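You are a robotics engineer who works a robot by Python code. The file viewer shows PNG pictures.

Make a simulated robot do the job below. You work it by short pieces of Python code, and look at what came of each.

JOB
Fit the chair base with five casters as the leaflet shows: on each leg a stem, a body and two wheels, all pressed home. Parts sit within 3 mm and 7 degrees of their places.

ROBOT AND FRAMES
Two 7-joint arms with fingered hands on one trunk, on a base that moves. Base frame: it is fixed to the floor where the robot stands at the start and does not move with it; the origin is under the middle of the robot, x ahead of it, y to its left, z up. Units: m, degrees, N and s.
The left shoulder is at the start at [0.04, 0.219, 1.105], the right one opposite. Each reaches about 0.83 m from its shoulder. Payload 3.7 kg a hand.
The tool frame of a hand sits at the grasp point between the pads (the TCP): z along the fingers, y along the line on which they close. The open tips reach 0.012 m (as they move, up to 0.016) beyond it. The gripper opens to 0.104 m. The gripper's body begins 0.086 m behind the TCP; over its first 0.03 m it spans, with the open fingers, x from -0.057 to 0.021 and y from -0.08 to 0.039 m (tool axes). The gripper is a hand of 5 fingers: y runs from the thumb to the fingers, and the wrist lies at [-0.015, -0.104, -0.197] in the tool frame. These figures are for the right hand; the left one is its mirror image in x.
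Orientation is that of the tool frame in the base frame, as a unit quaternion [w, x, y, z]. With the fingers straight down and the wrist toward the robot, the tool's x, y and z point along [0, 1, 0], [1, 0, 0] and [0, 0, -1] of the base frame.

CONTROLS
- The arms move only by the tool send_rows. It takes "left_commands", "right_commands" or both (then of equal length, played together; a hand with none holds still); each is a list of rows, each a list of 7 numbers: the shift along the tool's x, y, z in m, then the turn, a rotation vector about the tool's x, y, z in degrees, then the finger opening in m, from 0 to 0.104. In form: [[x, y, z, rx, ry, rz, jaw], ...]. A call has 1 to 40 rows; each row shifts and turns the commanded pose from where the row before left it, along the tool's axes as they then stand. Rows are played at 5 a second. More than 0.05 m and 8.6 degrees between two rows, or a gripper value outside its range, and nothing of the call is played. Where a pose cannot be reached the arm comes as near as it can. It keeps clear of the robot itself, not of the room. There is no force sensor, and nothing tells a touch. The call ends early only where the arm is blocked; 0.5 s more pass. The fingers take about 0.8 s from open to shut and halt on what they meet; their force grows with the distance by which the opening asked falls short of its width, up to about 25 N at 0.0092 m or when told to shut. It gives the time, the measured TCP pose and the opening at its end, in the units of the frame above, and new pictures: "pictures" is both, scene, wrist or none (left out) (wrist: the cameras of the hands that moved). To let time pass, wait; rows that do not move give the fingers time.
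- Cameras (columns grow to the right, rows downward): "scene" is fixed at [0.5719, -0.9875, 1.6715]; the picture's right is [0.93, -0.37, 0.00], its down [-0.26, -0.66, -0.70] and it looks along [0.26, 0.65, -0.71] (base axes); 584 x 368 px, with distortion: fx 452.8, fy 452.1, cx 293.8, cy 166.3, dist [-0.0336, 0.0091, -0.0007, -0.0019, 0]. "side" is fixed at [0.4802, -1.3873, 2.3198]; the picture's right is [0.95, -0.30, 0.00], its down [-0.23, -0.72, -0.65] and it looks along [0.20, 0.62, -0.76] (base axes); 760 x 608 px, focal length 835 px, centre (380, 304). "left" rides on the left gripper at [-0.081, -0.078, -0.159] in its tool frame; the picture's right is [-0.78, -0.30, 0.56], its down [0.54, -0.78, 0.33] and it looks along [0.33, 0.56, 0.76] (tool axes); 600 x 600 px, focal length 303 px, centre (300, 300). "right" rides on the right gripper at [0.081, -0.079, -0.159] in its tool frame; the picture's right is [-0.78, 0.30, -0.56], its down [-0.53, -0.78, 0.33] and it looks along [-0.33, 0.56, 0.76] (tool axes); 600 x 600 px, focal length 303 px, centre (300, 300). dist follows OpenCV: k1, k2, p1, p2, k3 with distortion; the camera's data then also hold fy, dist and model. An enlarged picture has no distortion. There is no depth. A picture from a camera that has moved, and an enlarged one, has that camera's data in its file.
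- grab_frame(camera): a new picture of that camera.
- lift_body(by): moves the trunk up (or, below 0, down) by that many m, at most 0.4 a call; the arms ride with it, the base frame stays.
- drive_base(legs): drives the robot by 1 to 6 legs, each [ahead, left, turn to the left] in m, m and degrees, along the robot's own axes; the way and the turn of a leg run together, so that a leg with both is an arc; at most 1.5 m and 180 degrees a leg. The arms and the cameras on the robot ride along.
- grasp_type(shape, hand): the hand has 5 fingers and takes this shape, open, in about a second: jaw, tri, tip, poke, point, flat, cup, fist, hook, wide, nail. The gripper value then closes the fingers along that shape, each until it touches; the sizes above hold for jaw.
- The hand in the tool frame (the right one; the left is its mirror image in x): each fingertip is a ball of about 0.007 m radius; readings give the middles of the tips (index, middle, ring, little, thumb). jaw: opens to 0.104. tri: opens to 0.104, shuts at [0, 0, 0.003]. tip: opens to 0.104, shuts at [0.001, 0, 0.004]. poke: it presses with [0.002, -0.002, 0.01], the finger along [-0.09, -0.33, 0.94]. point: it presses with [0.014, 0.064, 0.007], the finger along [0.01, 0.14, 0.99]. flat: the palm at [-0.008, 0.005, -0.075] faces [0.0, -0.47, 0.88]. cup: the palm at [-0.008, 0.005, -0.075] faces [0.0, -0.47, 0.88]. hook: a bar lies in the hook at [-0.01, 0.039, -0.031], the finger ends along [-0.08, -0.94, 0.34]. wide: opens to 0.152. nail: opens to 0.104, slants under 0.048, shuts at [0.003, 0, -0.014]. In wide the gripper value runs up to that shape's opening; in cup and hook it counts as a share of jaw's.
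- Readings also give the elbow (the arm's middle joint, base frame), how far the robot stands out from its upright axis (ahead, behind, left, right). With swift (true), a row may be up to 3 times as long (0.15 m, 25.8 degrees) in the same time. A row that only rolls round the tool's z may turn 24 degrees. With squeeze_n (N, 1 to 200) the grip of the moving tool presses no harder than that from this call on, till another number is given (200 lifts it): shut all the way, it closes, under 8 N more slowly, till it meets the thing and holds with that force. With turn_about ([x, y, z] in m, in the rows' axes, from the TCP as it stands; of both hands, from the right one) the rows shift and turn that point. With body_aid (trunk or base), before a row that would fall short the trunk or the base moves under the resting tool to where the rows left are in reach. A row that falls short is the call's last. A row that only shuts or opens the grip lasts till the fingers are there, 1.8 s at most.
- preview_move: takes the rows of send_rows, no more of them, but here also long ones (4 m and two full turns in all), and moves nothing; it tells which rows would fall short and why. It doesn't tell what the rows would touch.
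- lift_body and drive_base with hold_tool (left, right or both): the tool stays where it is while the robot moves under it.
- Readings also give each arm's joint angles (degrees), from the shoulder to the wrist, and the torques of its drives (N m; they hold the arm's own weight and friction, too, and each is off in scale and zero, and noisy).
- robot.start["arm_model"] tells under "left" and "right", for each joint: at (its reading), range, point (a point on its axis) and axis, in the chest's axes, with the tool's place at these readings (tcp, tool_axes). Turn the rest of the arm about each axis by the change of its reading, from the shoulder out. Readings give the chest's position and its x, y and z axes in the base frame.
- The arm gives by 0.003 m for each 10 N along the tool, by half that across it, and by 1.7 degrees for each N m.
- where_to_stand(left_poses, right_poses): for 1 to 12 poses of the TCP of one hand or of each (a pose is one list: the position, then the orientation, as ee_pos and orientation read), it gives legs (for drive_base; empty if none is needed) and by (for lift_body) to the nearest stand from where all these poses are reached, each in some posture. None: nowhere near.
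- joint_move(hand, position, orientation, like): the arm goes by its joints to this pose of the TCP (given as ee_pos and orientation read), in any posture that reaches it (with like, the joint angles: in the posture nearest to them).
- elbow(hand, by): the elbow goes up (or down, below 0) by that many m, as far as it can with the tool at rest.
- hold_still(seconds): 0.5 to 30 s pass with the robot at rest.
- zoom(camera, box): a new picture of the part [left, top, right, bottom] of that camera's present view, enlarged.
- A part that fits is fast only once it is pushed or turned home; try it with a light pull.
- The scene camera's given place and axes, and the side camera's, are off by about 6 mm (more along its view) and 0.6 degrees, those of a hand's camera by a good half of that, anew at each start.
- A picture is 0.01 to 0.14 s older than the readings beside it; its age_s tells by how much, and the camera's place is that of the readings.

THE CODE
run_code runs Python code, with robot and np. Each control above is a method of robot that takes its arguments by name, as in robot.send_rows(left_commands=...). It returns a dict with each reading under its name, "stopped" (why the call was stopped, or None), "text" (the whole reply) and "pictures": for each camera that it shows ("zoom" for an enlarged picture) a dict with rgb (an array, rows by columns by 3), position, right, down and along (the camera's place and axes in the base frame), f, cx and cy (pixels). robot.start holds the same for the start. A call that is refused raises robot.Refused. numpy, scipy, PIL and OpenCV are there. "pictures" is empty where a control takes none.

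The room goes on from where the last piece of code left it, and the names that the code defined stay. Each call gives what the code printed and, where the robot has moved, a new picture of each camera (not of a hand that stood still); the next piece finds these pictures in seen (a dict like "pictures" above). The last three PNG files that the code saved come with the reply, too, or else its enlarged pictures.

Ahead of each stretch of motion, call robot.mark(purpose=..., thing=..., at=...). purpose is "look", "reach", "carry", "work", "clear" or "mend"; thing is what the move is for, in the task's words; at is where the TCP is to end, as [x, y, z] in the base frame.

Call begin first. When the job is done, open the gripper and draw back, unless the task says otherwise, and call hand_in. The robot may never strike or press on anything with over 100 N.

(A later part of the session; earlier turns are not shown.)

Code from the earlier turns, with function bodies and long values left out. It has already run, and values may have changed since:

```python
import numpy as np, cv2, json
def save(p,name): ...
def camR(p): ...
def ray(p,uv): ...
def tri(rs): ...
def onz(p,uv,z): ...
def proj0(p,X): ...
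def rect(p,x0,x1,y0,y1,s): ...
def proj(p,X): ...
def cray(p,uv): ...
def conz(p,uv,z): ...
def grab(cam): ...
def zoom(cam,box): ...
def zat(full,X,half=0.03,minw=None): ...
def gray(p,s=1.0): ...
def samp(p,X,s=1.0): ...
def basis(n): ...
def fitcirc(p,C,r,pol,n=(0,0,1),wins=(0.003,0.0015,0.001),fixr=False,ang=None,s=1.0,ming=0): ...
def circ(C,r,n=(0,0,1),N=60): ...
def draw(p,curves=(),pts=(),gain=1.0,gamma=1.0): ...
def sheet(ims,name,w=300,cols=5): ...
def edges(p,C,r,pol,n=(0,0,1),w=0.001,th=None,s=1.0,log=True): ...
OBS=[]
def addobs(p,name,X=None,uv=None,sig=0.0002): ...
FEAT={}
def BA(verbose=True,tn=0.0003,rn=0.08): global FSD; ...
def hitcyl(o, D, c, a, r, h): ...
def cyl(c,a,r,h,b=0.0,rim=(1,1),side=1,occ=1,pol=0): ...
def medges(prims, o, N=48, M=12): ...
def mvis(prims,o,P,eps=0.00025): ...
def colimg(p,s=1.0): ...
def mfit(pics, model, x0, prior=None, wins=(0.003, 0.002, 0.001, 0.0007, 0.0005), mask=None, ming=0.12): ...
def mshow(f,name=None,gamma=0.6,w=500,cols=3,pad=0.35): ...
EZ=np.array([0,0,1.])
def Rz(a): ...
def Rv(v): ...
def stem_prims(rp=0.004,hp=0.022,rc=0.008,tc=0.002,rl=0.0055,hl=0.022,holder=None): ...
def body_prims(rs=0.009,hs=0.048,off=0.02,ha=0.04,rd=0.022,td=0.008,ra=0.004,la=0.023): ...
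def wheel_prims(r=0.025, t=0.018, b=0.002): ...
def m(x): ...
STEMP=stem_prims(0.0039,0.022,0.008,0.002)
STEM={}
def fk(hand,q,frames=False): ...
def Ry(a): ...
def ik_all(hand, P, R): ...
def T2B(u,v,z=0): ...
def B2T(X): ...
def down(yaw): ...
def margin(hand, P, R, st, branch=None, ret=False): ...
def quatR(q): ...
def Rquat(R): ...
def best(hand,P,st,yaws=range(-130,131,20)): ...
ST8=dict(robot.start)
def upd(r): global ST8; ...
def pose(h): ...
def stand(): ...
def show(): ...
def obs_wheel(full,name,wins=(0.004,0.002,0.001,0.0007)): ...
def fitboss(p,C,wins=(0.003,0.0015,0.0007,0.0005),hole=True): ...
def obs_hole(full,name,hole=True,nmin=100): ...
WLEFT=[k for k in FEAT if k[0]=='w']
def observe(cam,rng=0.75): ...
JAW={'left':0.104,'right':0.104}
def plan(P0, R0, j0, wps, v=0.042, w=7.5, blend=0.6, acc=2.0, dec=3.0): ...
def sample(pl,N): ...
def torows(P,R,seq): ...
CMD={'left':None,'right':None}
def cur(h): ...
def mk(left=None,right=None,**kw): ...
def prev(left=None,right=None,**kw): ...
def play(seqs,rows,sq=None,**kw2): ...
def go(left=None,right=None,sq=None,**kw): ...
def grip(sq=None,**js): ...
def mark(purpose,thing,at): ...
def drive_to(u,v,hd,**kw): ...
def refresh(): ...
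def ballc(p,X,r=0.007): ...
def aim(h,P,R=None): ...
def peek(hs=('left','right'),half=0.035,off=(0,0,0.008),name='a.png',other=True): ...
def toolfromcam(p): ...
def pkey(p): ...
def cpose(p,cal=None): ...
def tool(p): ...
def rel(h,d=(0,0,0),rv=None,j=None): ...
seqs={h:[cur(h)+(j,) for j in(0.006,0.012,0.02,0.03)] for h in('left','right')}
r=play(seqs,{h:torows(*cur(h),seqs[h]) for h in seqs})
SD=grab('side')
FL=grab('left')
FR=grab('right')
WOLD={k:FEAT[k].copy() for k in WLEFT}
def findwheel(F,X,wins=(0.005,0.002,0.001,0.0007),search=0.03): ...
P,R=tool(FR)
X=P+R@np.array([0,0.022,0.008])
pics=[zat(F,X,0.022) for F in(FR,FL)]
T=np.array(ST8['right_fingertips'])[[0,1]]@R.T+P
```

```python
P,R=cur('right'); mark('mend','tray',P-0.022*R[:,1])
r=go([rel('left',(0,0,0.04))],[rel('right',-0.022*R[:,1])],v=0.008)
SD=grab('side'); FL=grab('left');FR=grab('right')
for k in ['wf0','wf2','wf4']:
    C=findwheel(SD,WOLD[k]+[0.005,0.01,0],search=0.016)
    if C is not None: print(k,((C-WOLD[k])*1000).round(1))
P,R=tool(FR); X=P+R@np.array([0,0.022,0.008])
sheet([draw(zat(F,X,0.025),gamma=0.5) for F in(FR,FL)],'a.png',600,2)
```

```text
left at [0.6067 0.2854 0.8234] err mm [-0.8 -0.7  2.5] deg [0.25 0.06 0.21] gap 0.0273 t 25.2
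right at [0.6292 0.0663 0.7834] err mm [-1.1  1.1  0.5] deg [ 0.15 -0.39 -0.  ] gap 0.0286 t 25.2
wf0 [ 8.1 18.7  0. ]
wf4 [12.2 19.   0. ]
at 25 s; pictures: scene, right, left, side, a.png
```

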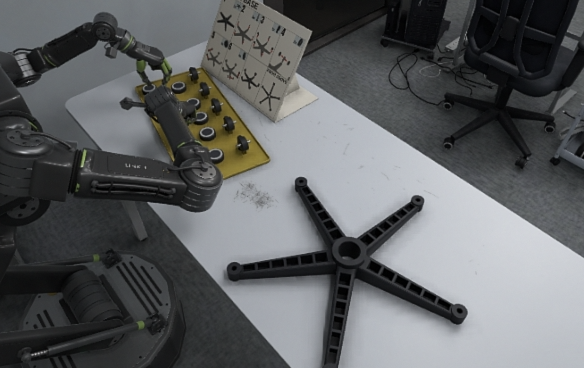

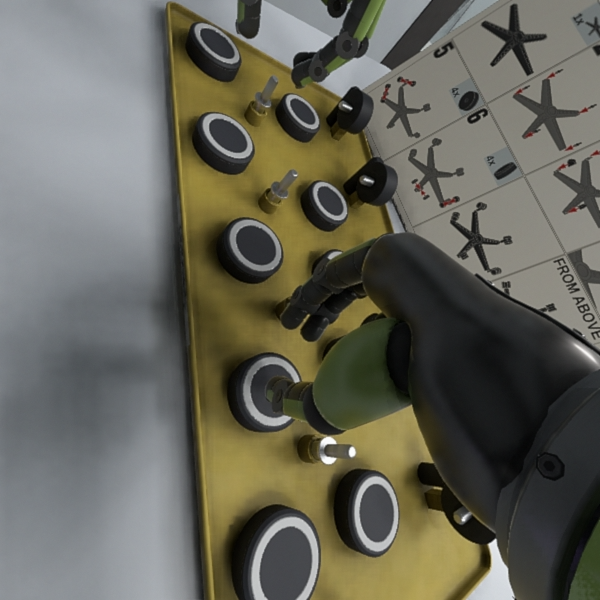

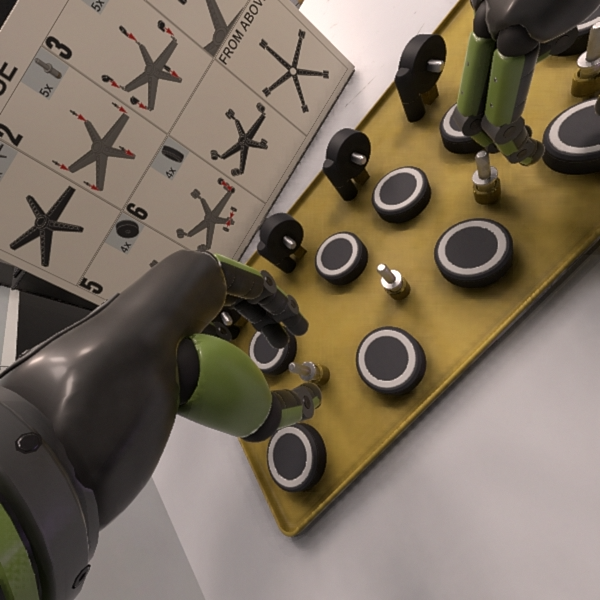

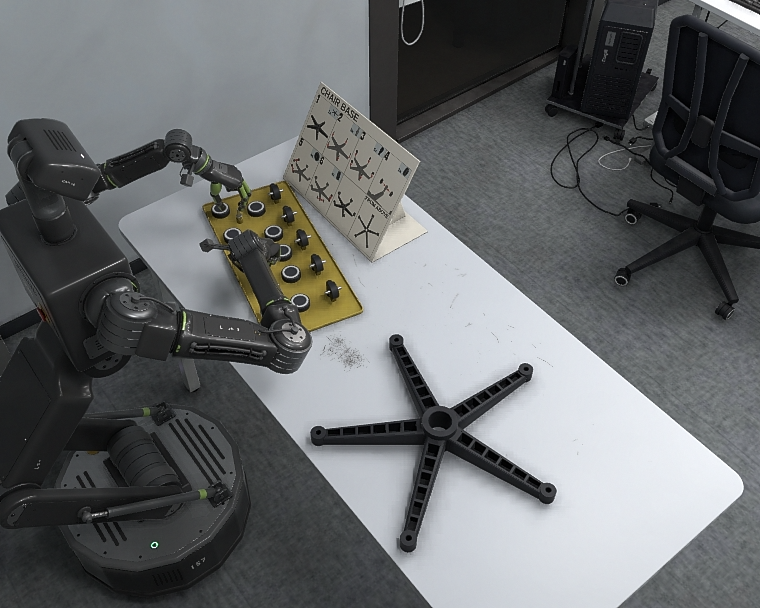

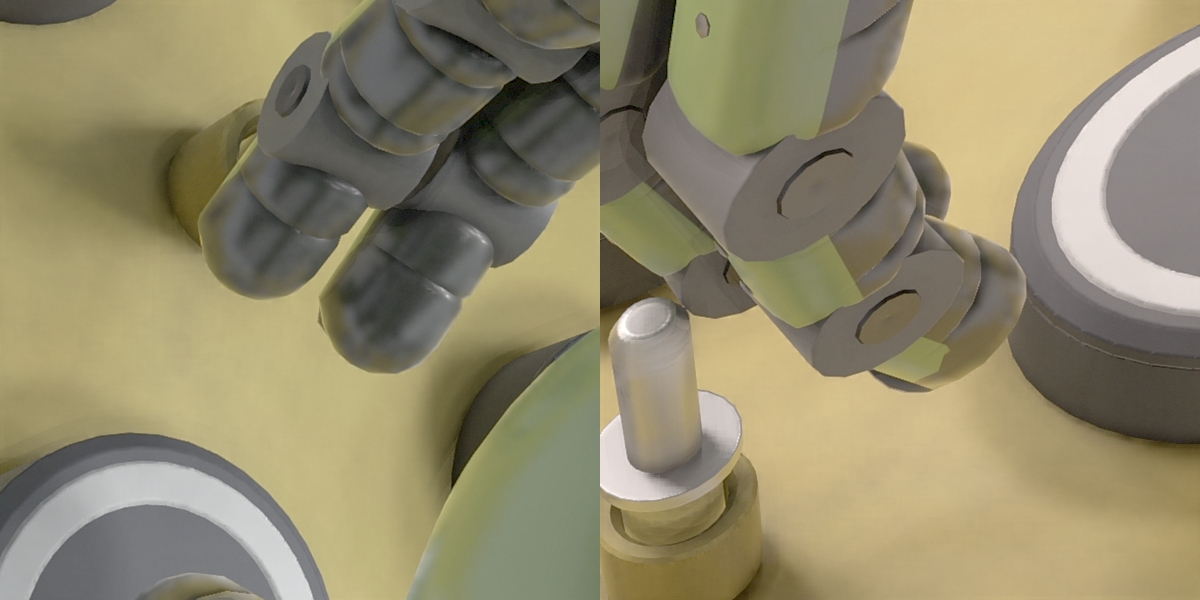

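```python
GEN=[0]
def renew(names,T):
    GEN[0]+=1
    for n in names:
        old=n+'_%d'%GEN[0]; FEAT[old]=FEAT[n].copy()
        for o in OBS:
            if o['f']==n: o['f']=old
        FEAT[n]=T(FEAT[n])
renew(WLEFT,lambda X:X+np.array([0.0081+(X[1]+0.053)*0.011,0.0188-(X[0]-0.69)*0.011,0])); refresh(); print(STEM)
mark('mend','stems',STEM[2]+[0,0,0.055])
r=go([(STEM[4]+[0,0,0.053],down(-10),None)],[rel('right',(0,0,0.035)),(STEM[2]+[0,0,0.053],down(65),None)],v=0.02,blend=0.4)
for h in('left','right'):
    r=upd(robot.grasp_type(shape='tip',hand=h)); JAW[h]=0.104; print(r[h+'_fingertips'],r[h+'_finger_gap'])
observe('side',3);observe('scene',3);FL=observe('left',0.45);FR=observe('right',0.45)
import time; t0=time.time(); BA(tn=0.0009,rn=0.07); refresh(); print(time.time()-t0)
```

```text
{0: array([ 0.6752, -0.0909,  0.7706]), 1: array([0.6616, 0.0082, 0.7707]), 2: array([0.648 , 0.1073, 0.7706]), 3: array([0.6343, 0.2065, 0.7707]), 4: array([0.6208, 0.3058, 0.7706])}
left at [0.6192 0.3054 0.8244] err mm [-1.6 -0.4  0.8] deg [ 0.16 -0.01 -0.14] gap 0.0273 t 27.0
right at [0.6465 0.1072 0.8253] err mm [-1.5 -0.1  1.7] deg [ 0.09 -0.14  0.18] gap 0.0286 t 27.0
[[-0.0007, 0.0549, 0.0036], [0.0099, -0.0027, -0.0421], [0.0252, -0.0061, -0.0559], [0.037, -0.0089, -0.0618], [-0.0001, -0.059, 0.0029]] 0.0951
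[[0.0014, 0.0575, 0.0028], [-0.009, -0.0027, -0.0445], [-0.0255, -0.0067, -0.0563], [-0.0354, -0.0084, -0.0615], [-0.0005, -0.0589, 0.0021]] 0.0905
side wf2(0.2,0.0) wn4(0.4,0.1) hA(-0.1,0.3) hB(-0.0,-0.1) hC(-0.1,-0.2) hD(-0.1,-0.1) hE(-0.1,-0.0)
scene hA(-0.2,-0.4) hB(-0.1,-0.1) hC(-0.1,-0.1) hE(-0.0,-0.1)
left wf1(-0.1,0.1) wn2(-0.0,-0.2) wn3(-0.1,-0.4) wf3(-0.3,-0.2) wf4(-0.5,-0.7)
right wn1(-0.3,-1.5) wn2(-0.3,-1.9) wf2(-0.5,-1.8) wn3(-0.3,-2.2) wf3(-0.5,-2.0) wn4(-0.2,-2.2) wf4(-0.6,-2.4)
rms 0.32 worst [('scene', 'hA', array([-0.1, -1.4])), ('scene', 'wf2_1', array([0.1, 1. ])), ('right', 'wn2_1', array([-0.9,  0.1]))]
scene [-0.4  -0.05 -0.22] [-0.3 -4.2  4. ] sd [0.03 0.07 0.07] [1.8 1.6 2.5]
side [ 0.2   0.01 -0.18] [ 0.1  1.4 -2.2] sd [0.04 0.06 0.08] [2.4 1.7 3.7]
left [0.   0.31 0.01] [ 4.  -3.2 -3.4] sd [0.08 0.08 0.08] [1.1 1.  1.6]
right [ 0.19 -0.07 -0.04] [2.2 0.6 4.9] sd [0.08 0.06 0.08] [1.1 0.9 1.6]
0.2921159267425537
at 40 s; pictures: scene, right, left, side, 308_zoom.png, 309_zoom.png, 310_zoom.png
```

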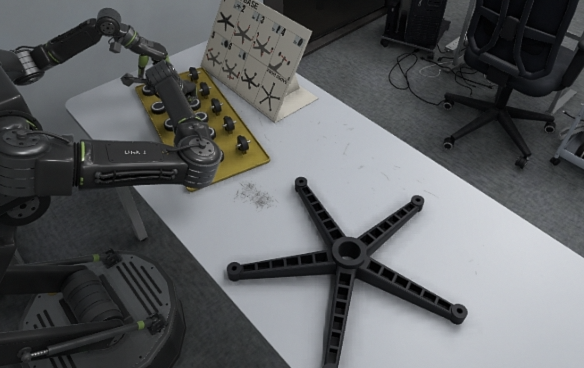

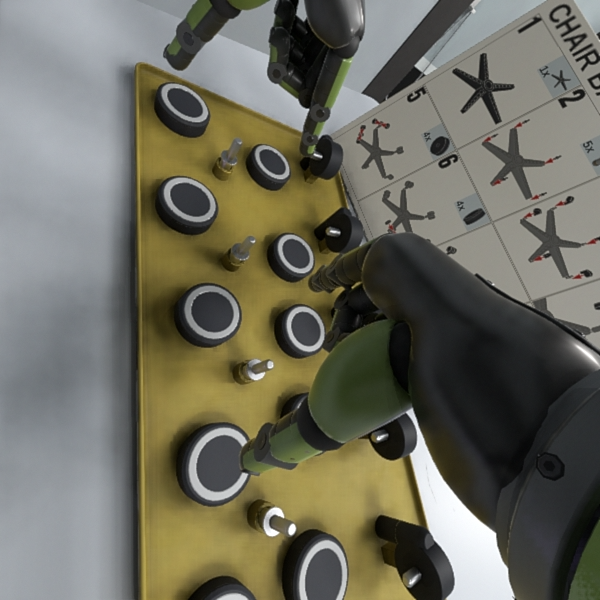

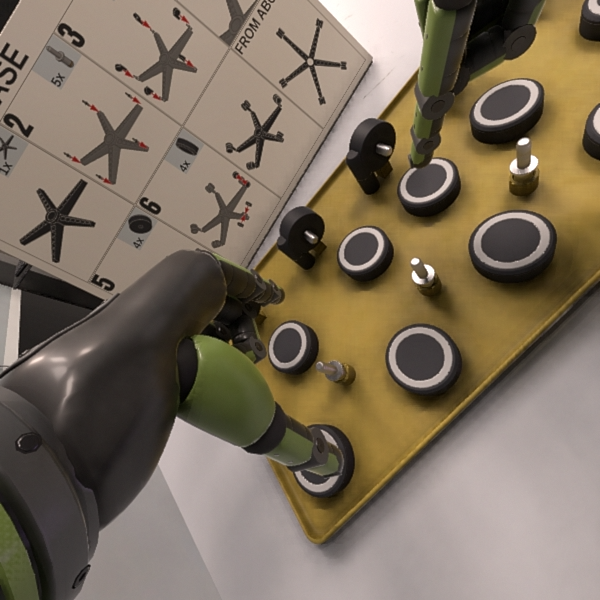

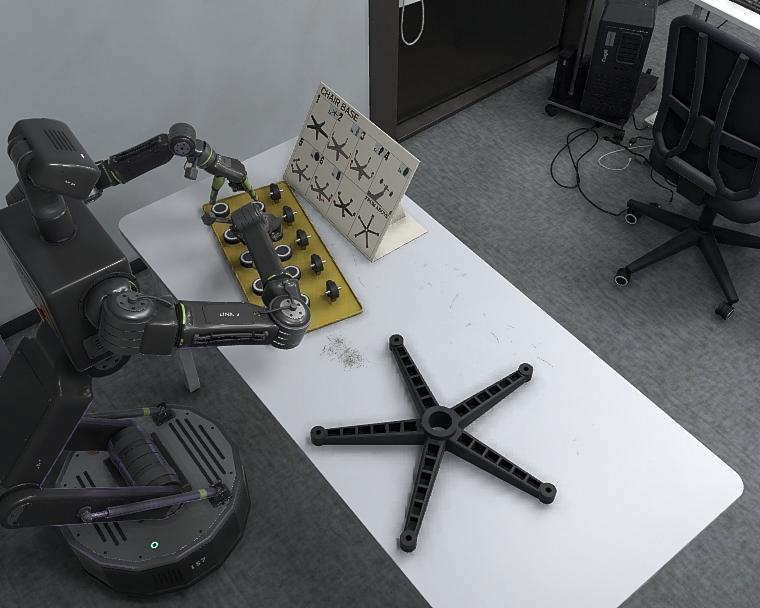

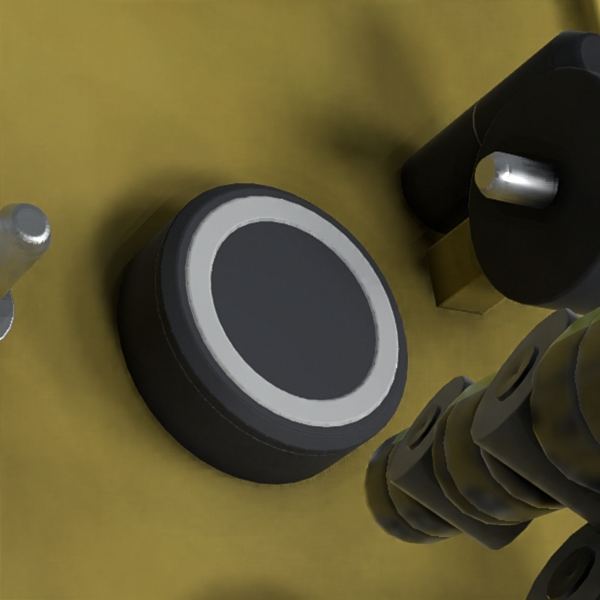

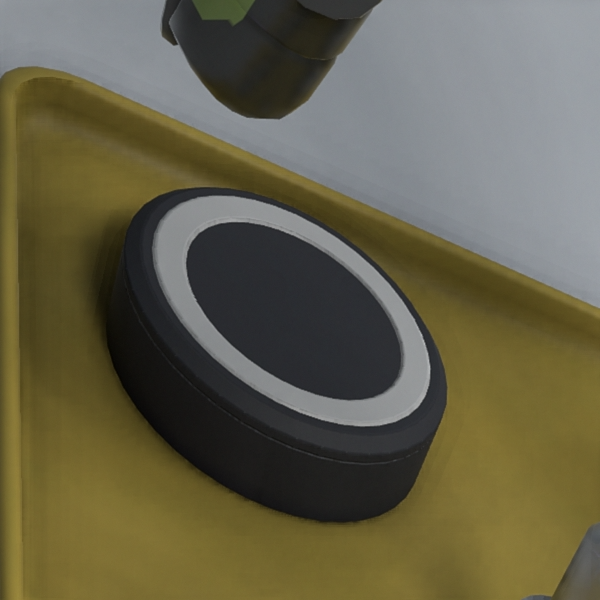

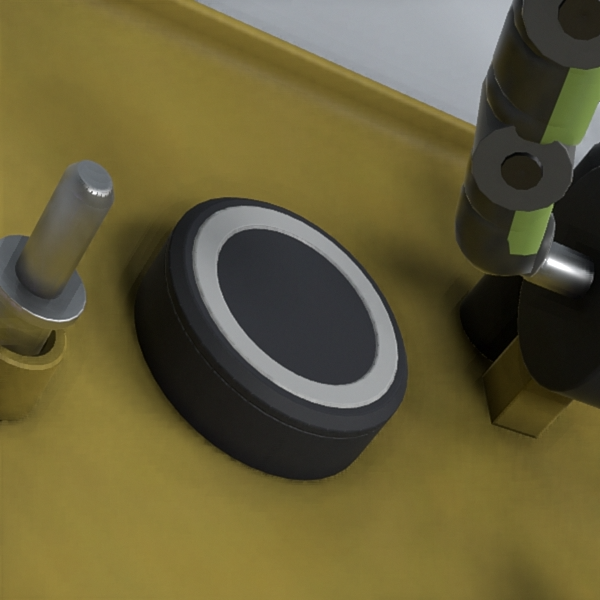

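```python
def tiltR(a,b): return Rv([a,b,0])
STEMO=[dict(q) for q in STEMP]; STEMO[2]=cyl([0,0,-0.006],EZ,0.0055,0.004,rim=(0,0))
def fitstem(Fs,X,tilt=(0,0),sd=(.002,.002,.0005,4,4),prims=None,wins=(0.002,0.0015,0.001,0.0007,0.0005),mask=None):
    pics=[zat(F,X,0.032) for F in Fs]; pics=[p for p in pics if p is not None]
    return mfit(pics,lambda x:(prims or STEMO,tiltR(*x[3:]),x[:3]),np.r_[X,tilt],sd,wins=wins,mask=mask)
ims=[];TG={}
for h,F,k in(('left',FL,4),('right',FR,2)):
    f=fitstem([FL,FR],STEM[k]); ims+=mshow(f,w=300); P,R=tool(F)
    print(h,f['x'],(f['x'][:3]-STEM[k])*1000,f['n'],f['N'],'tool-cmd',((P-CMD[h][0])*1000).round(1))
    TG[h]=f['x'][:3]+tiltR(*f['x'][3:])@[0,0,0.009]
sheet(ims,'a.png',300,4)
```

```text
left [ 0.6218  0.3056  0.7706 -0.0057 -0.2141] [0.6318 0.3244 0.0056] 279 340 tool-cmd [-1.6 -1.5  2.8]
right [ 0.6493  0.1071  0.7707  0.2853 -1.3351] [ 1.0728 -0.0253  0.1256] 238 333 tool-cmd [-0.8 -1.   1.9]
at 43 s; pictures: a.png
```

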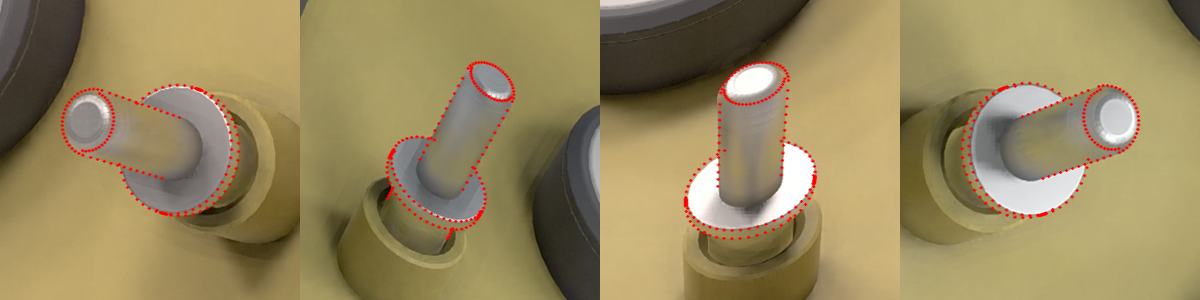

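```python
SG={'left':-1,'right':1}
def aimv(F,P,R):
    h=F['cam']; Pm,Rm=tool(F); Pc,Rc=cur(h)
    return np.array(P)+(Pc-Pm),R@Rm.T@Rc
W={}
for h,F,yaw in(('left',FL,-10),('right',FR,65)):
    R=down(yaw); G=TG[h]-R@np.array([0.0006*SG[h],0,0.0035]); P,Rc=aimv(F,G,R)
    W[h]=[(P+[0,0,0.022],Rc,0.035),(P,Rc,0.02)]
mark('reach','stems',W['right'][-1][0])
r=go(W['left'],W['right'],v=0.012); print(r['left_fingertips'],r['right_fingertips'])
FL=observe('left',0.4);FR=observe('right',0.4);BA(False,tn=0.0009,rn=0.07)
ims=[]
for h,F in(('left',FL),('right',FR)):
    P,R=tool(F); print(h,'pin in tool',((TG[h]-P)@R*1000).round(1))
    for F2 in(F,FR if h=='left' else FL):
        p=zat(F2,P+R@[0,0,0.005],0.025); T=np.array(r[h+'_fingertips'])[[0,4]]@R.T+P
        ims.append(draw(p,[ballc(p,T[0]),ballc(p,T[1]),T,np.array([TG[h]-0.009*EZ,TG[h]+0.013*EZ])],pts=[TG[h]],gamma=0.6))
sheet(ims,'a.png',550,2)
```

```text
left at [0.6226 0.3063 0.7817] err mm [-0.9 -1.3  1.4] deg [0.05 0.05 0.02] gap 0.0215 t 45.4
right at [0.6473 0.1096 0.7833] err mm [-3.2  1.8  1.9] deg [-0.02 -0.15 -0.08] gap 0.023 t 45.4
[[-0.0007, 0.0127, 0.0033], [0.0091, -0.0043, -0.0479], [0.0252, -0.0061, -0.0559], [0.0364, -0.008, -0.0628], [-0.0001, -0.0168, 0.0016]] [[0.0011, 0.0097, 0.0024], [-0.0089, -0.0035, -0.0489], [-0.0252, -0.0071, -0.0572], [-0.0357, -0.0079, -0.0632], [0.0007, -0.0129, 0.0005]]
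left wn2(0.3,0.9) wf2(0.8,0.7) wn3(0.4,0.7) wn4(0.1,0.8)
right wn1(0.2,-0.1) wn3(0.2,0.0) wf3(0.3,0.1) wn4(0.1,-0.1)
left pin in tool [-1.  -0.9  3. ]
right pin in tool [-1.2 -0.8  3.8]
at 45 s; pictures: scene, right, left, side, a.png
```

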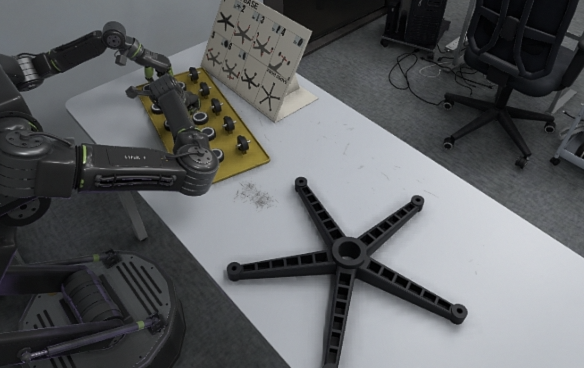

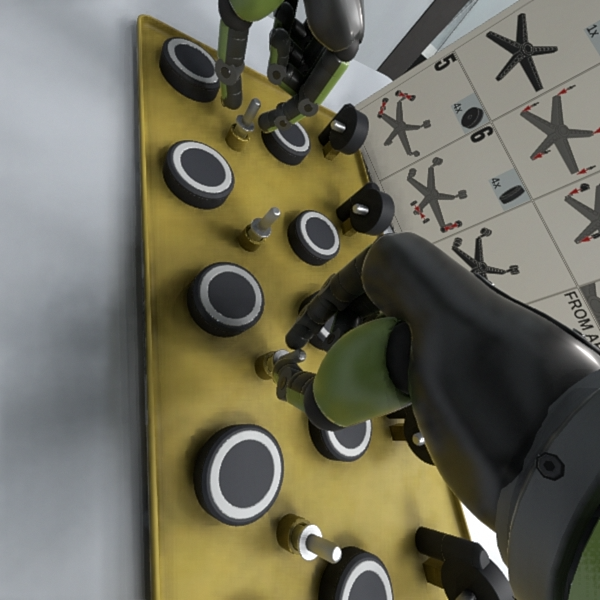

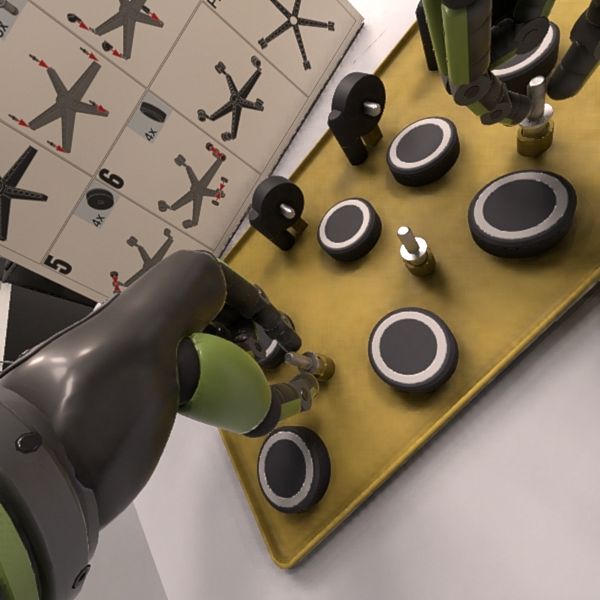

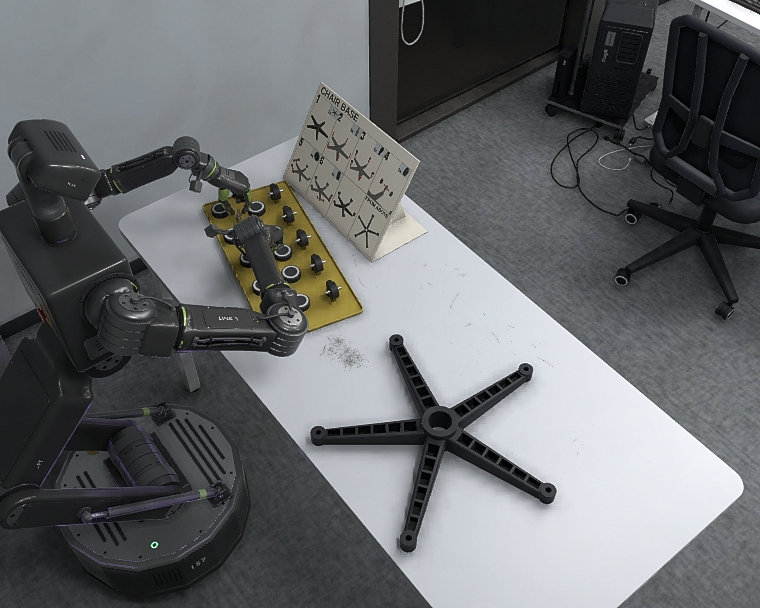

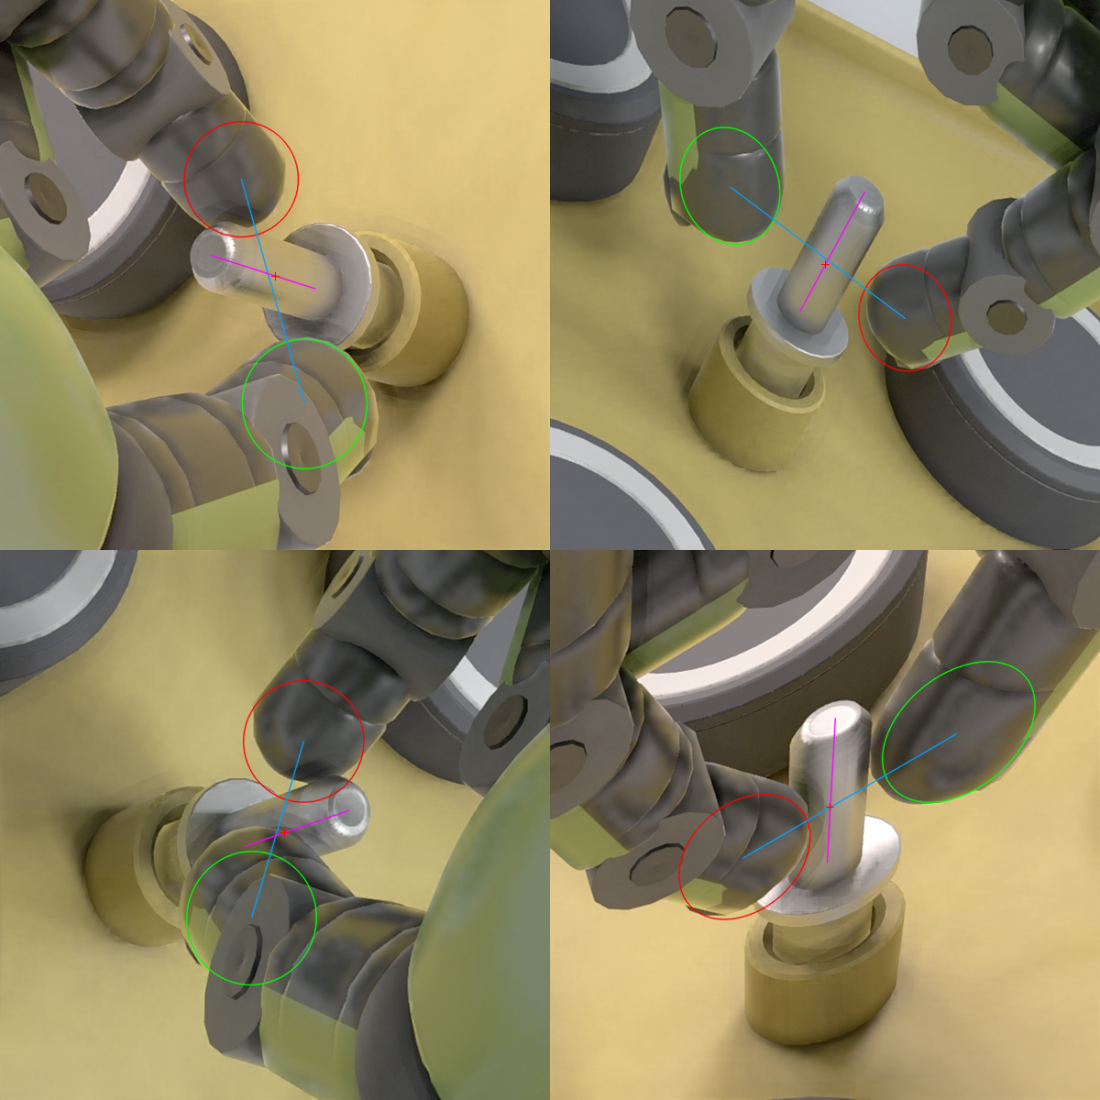

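```python
r=go([rel('left',-0.0003*cur('left')[1][:,0]-0.0008*cur('left')[1][:,1])],[rel('right',-0.0013*cur('right')[1][:,0]-0.001*cur('right')[1][:,1])])
r=grip(sq=8,left=0,right=0); print(r['left_fingertips'],r['right_fingertips'])
peek(half=0.028)
```

```text
left at [0.6227 0.3053 0.7815] err mm [ 0.  -2.2  1.2] deg [0.05 0.05 0.02] gap 0.0192 t 46.2
right at [0.6495 0.1065 0.7837] err mm [-1.7  0.2  2.3] deg [ 0.06 -0.29 -0.08] gap 0.0171 t 46.2
left at [0.6229 0.3053 0.7815] err mm [ 0.2 -2.2  1.2] deg [-0.04 -0.03  0.02] gap 0.0043 t 47.7
right at [0.6495 0.1066 0.7836] err mm [-1.7  0.3  2.2] deg [-0.02 -0.15 -0.08] gap 0.0029 t 47.7
[[-0.0019, 0.0072, 0.0044], [0.0091, -0.0038, -0.0521], [0.0252, -0.007, -0.0612], [0.0359, -0.0082, -0.0662], [-0.0002, -0.0116, 0.0028]] [[0.0009, 0.0103, 0.0034], [-0.0093, -0.0031, -0.054], [-0.0238, -0.0086, -0.062], [-0.0364, -0.0083, -0.067], [0.0005, -0.0086, 0.0032]]
at 49 s; pictures: scene, right, left, side, a.png
```

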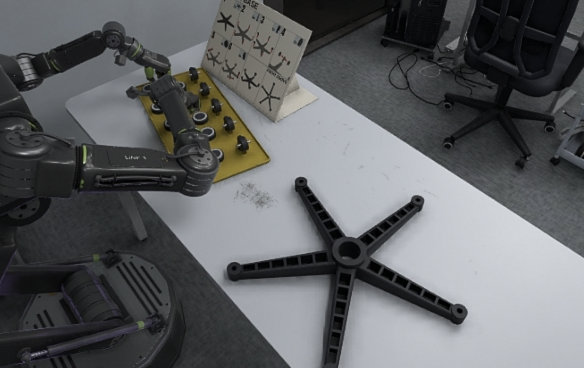

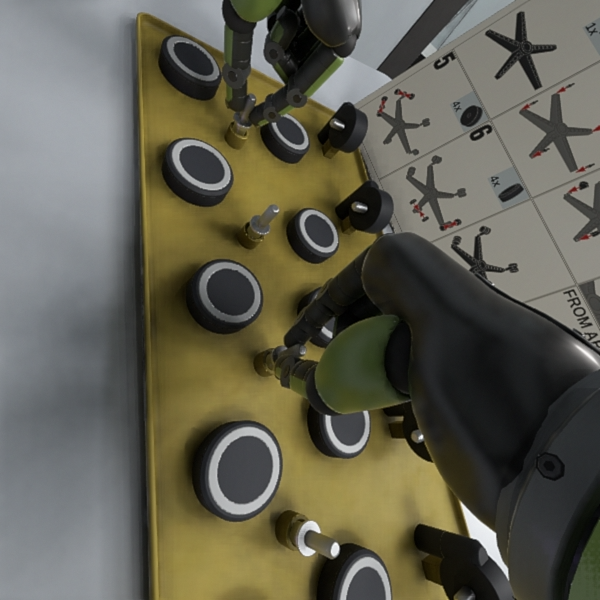

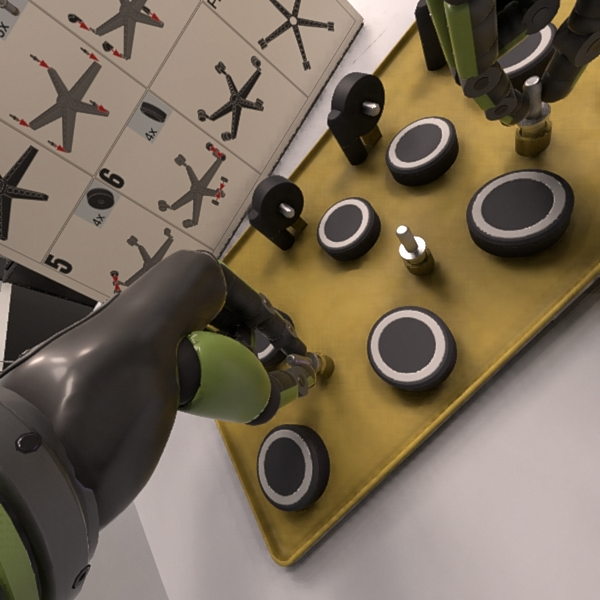

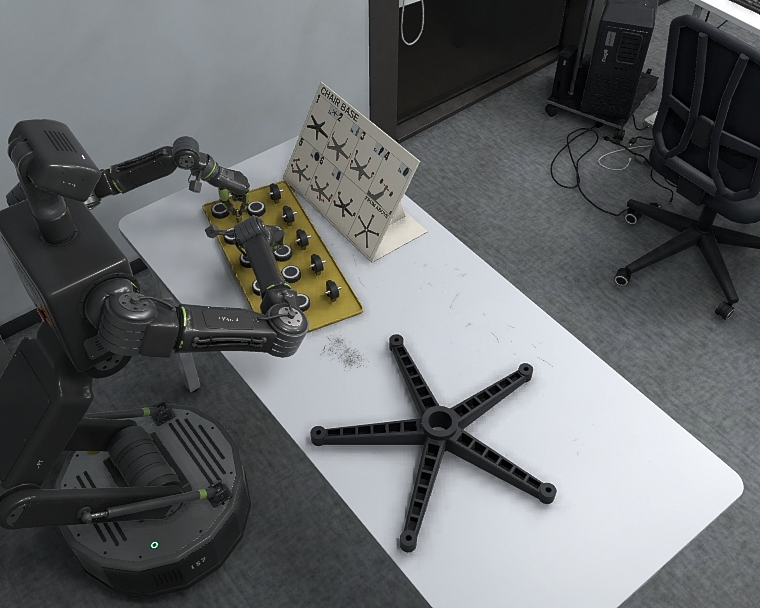

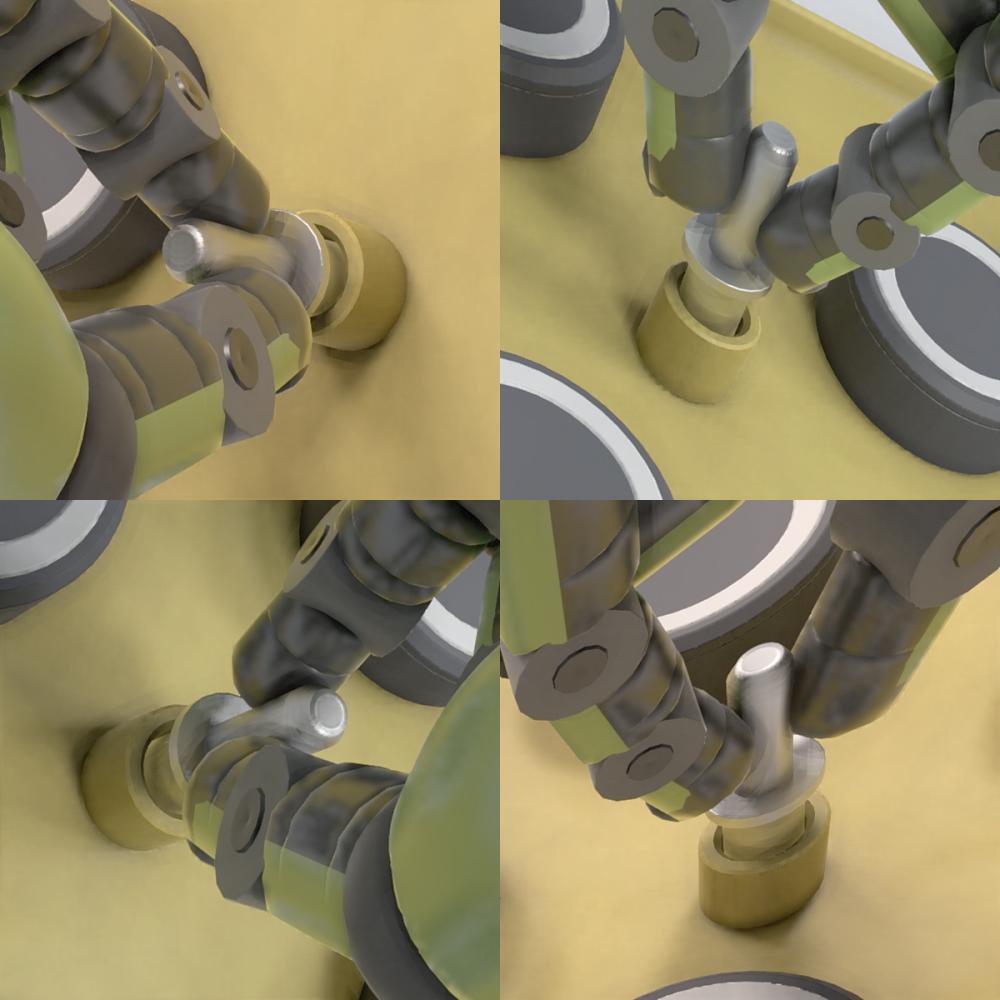

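```python
mark('carry','stems',cur('right')[0]+[0,0,0.08])
seqs={h:[rel(h,(0,0,z),j=0) for z in(0.004,0.011,0.019,0.03,0.046,0.062,0.074,0.08)] for h in('left','right')}
r=play(seqs,{h:torows(*cur(h),seqs[h]) for h in seqs}); print(r['left_fingertips'],r['right_fingertips'])
FL=observe('left',0.45);FR=observe('right',0.45);BA(False,tn=0.0009,rn=0.07)
FING={'left':None,'right':None}
def fingmask(hands):
    # hide points behind the finger ends; hands: list of (P,R,tips)
    segs=[]
    for P,R,tips,idx in hands:
        for i in idx:
            t=np.array(tips[i]); d=np.array([0,-0.35,-0.94]) if i==4 else np.array([0,0.68,-0.73])
            segs+= [(P+R@(t+d*s),0.0082+0.1*s) for s in np.arange(0,0.05,0.004)]
    C=np.array([s[0] for s in segs]);rad=np.array([s[1] for s in segs])
    def m(p,o,W,Pl):
        D=W-o;L=np.linalg.norm(D,axis=1);D=D/L[:,None]; t=(C-o)@D.T; d2=((C-o)**2).sum(1)[:,None]-t**2
        return ~((d2<rad[:,None]**2)&(t<L+0.004)).any(0)
    return m
HELD={};ims=[]
for h,F in(('left',FL),('right',FR)):
    P,R=tool(F); X=P+R@np.array([0,0,0.0125]); mk_=fingmask([(P,R,r[h+'_fingertips'],[0,4])])
    for Fs in([FL,FR],[F]):
        f=fitstem(Fs,X,sd=(.002,.002,.002,4,4),prims=STEMP,mask=mk_,wins=(0.003,0.002,0.0015,0.001,0.0007,0.0005))
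        c=(f['x'][:3]-P)@R; a=tiltR(*f['x'][3:])[:,2]@R
        print(h,len(Fs),(c*1000).round(2),a.round(3),f['x'][3:],f['n'],f['N'],f['sd'])
        if len(Fs)==2: HELD[h]=(c,a); ims+=mshow(f,w=500)
sheet(ims,'a.png',500,2)
```

```text
left at [0.6214 0.3077 0.8625] err mm [-1.3  0.2  2.2] deg [0.05 0.05 0.02] gap 0.0032 t 51.7
right at [0.6502 0.1062 0.8645] err mm [-1.  -0.1  3.1] deg [-0.02 -0.15 -0.08] gap 0.0028 t 51.7
[[-0.0019, 0.0072, 0.0044], [0.0091, -0.0024, -0.0582], [0.0245, -0.0052, -0.0661], [0.0368, -0.0061, -0.0695], [-0.0012, -0.0114, 0.003]] [[0.0009, 0.0103, 0.0034], [-0.0093, -0.0031, -0.054], [-0.0245, -0.0042, -0.0618], [-0.0369, -0.007, -0.068], [0.0004, -0.0091, 0.0032]]
left wn2(0.3,0.1) wf2(0.6,-0.1) wn3(0.7,0.3) wf3(0.7,0.0) wn4(0.7,0.3)
right wn1(-0.3,0.8) wf1(-0.2,1.0) wn2(-0.5,0.6) wn3(-0.4,0.4) wf3(-0.6,0.6) wn4(-0.7,-0.2) wf4(-0.8,0.2)
left 2 [-1.49 -1.78 11.3 ] [-0.029 -0.047 -0.998] [ 1.1791 -2.8647] 226 275 [0.0001 0.0001 0.0001 0.1734 0.1429]
left 1 [-0.18 -0.55 13.3 ] [-0.001 -0.025 -1.   ] [-0.2071 -1.3963] 99 131 [0.     0.0001 0.0001 0.1947 0.1872]
right 2 [ 1.06  1.75 11.05] [-0.019  0.006 -1.   ] [0.1291 0.9806] 190 298 [0.0001 0.     0.0001 0.1234 0.153 ]
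right 1 [ 1.55  1.11 10.32] [ 0.03  -0.053 -0.998] [ 1.9608 -3.0066] 121 138 [0.0006 0.0003 0.001  0.194  0.3362]
at 52 s; pictures: scene, right, left, side, a.png
```

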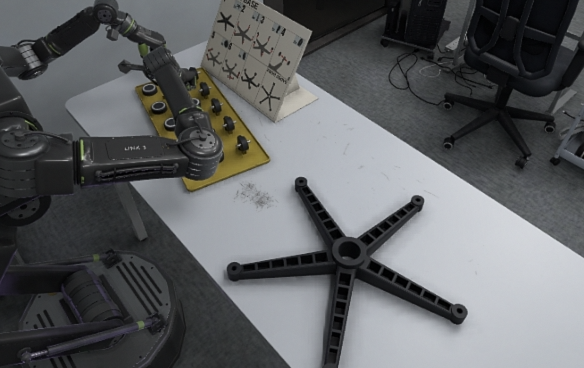

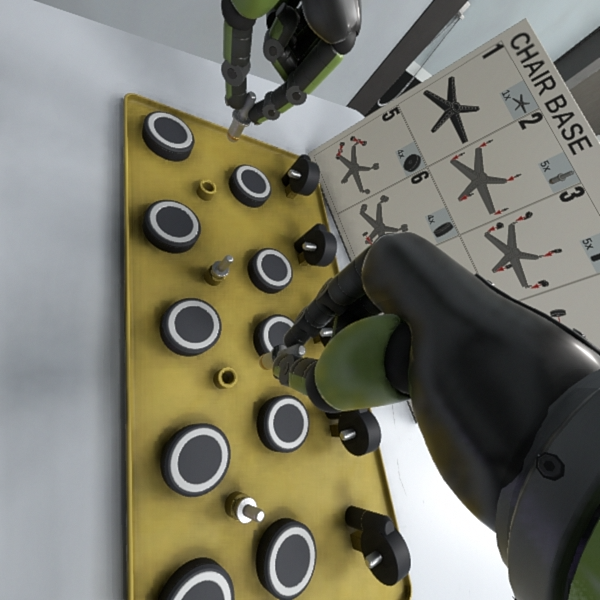

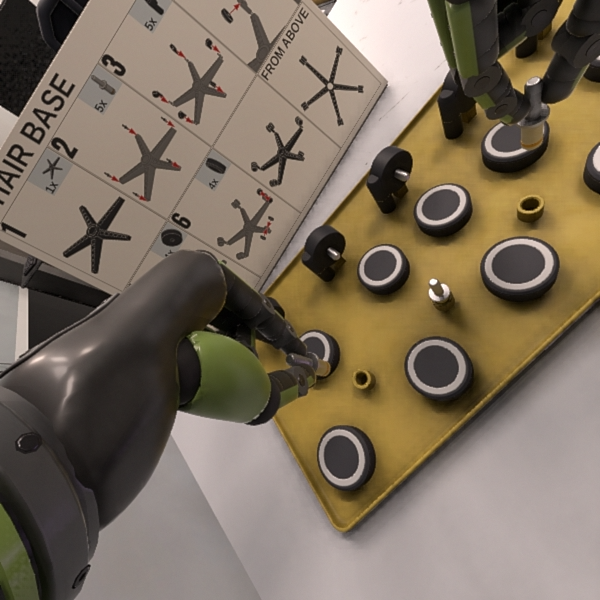

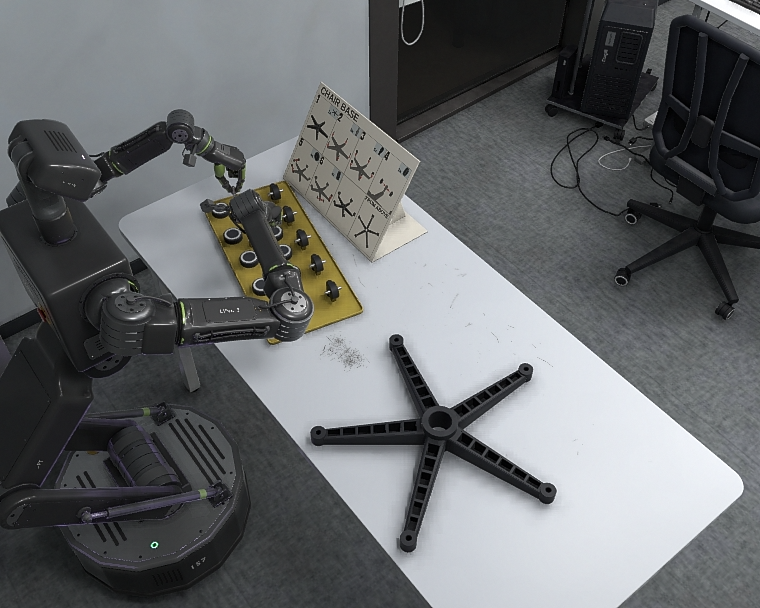

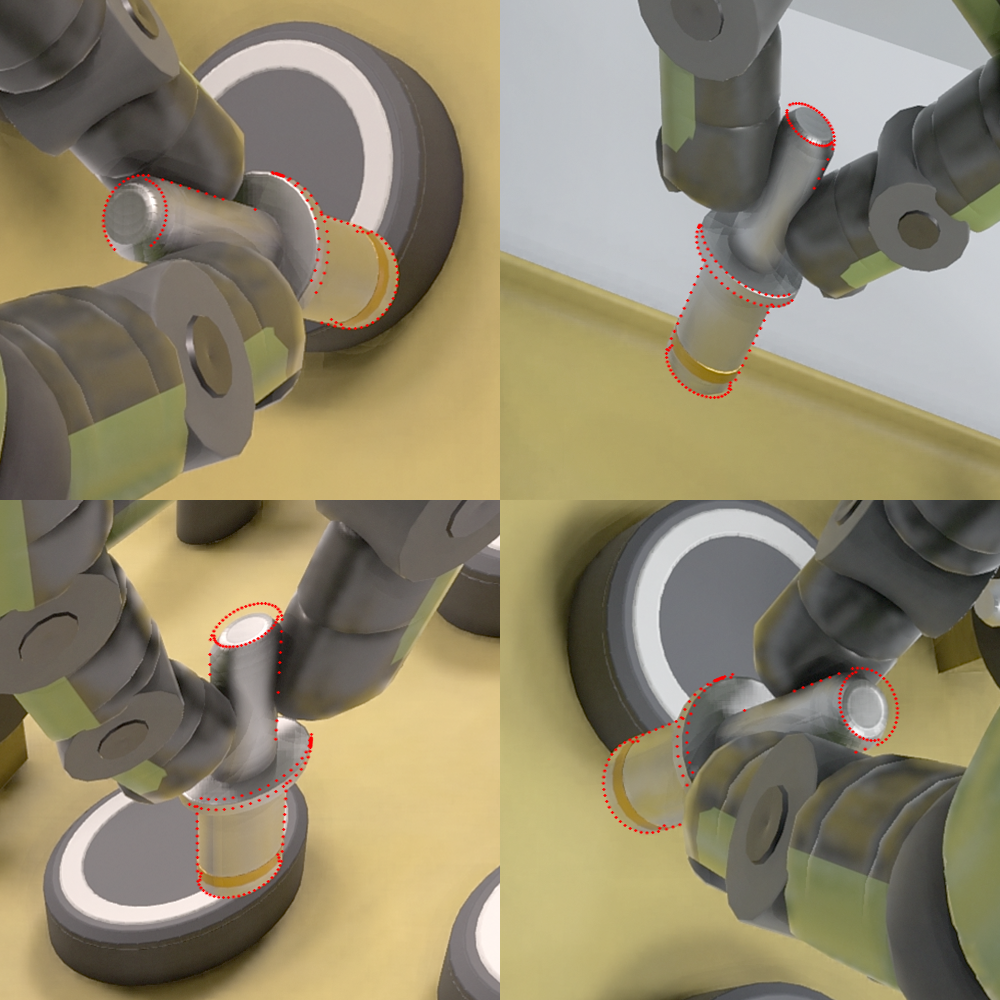

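```python
def stem_prims2(hp=0.0215,tc=0.0016,hl=0.0235,g0=0.0175,g1=0.0205,bp=0.0015,bl=0.0012):
    return [cyl([0,0,hp/2-0.001],EZ,0.004,hp/2+0.001,b=bp,rim=(0,1)),cyl([0,0,-tc/2],EZ,0.008,tc/2),
            cyl([0,0,-hl/2],EZ,0.0055,hl/2,b=bl,rim=(1,0)),cyl([0,0,-(g0+g1)/2],EZ,0.00552,(g1-g0)/2,side=0,occ=0)]
def mfit_ms(pics,model,x0,prior,starts,**kw):
    fs=[mfit(pics,model,np.array(x0)+np.array(d),prior,**kw) for d in starts]; return max(fs,key=lambda f:f['n']/max(f['N'],1))
ims=[];tips={h:r[h+'_fingertips'] for h in('left','right')}
for h,F in(('left',FL),('right',FR)):
    P,R=tool(F); X=P+R@HELD[h][0]; mk_=fingmask([(P,R,tips[h],[0,4])]); pics=[zat(G,X,0.032) for G in(FL,FR)]
    f=mfit_ms(pics,lambda x:(stem_prims2(*x[5:]),tiltR(*x[3:5]),x[:3]),np.r_[X,0,0,0.0215,0.0016,0.0235,0.0175,0.0205],[.002,.002,.002,4,4,.001,.0004,.001,.001,.001],
        [np.r_[0,0,dz,np.zeros(7)] for dz in(-0.001,-0.0005,0,0.0005)],mask=mk_,wins=(0.0015,0.001,0.0007,0.0005,0.0004))
    print(h,((f['x'][:3]-P)@R*1000).round(2),f['x'][3:5],f['x'][5:]*1000,f['n'],f['N']); ims+=mshow(f,w=600,pad=0.15)
sheet(ims,'a.png',600,2)
```

```text
left [-0.98 -1.45 12.03] [-1.203  -0.8515] [21.8257  1.8876 22.6573 17.3984 19.5886] 331 394
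right [ 0.98  1.71 12.34] [0.4631 1.2844] [20.9611  1.9396 22.7653 17.3886 19.7605] 379 415
at 52 s; pictures: a.png
```

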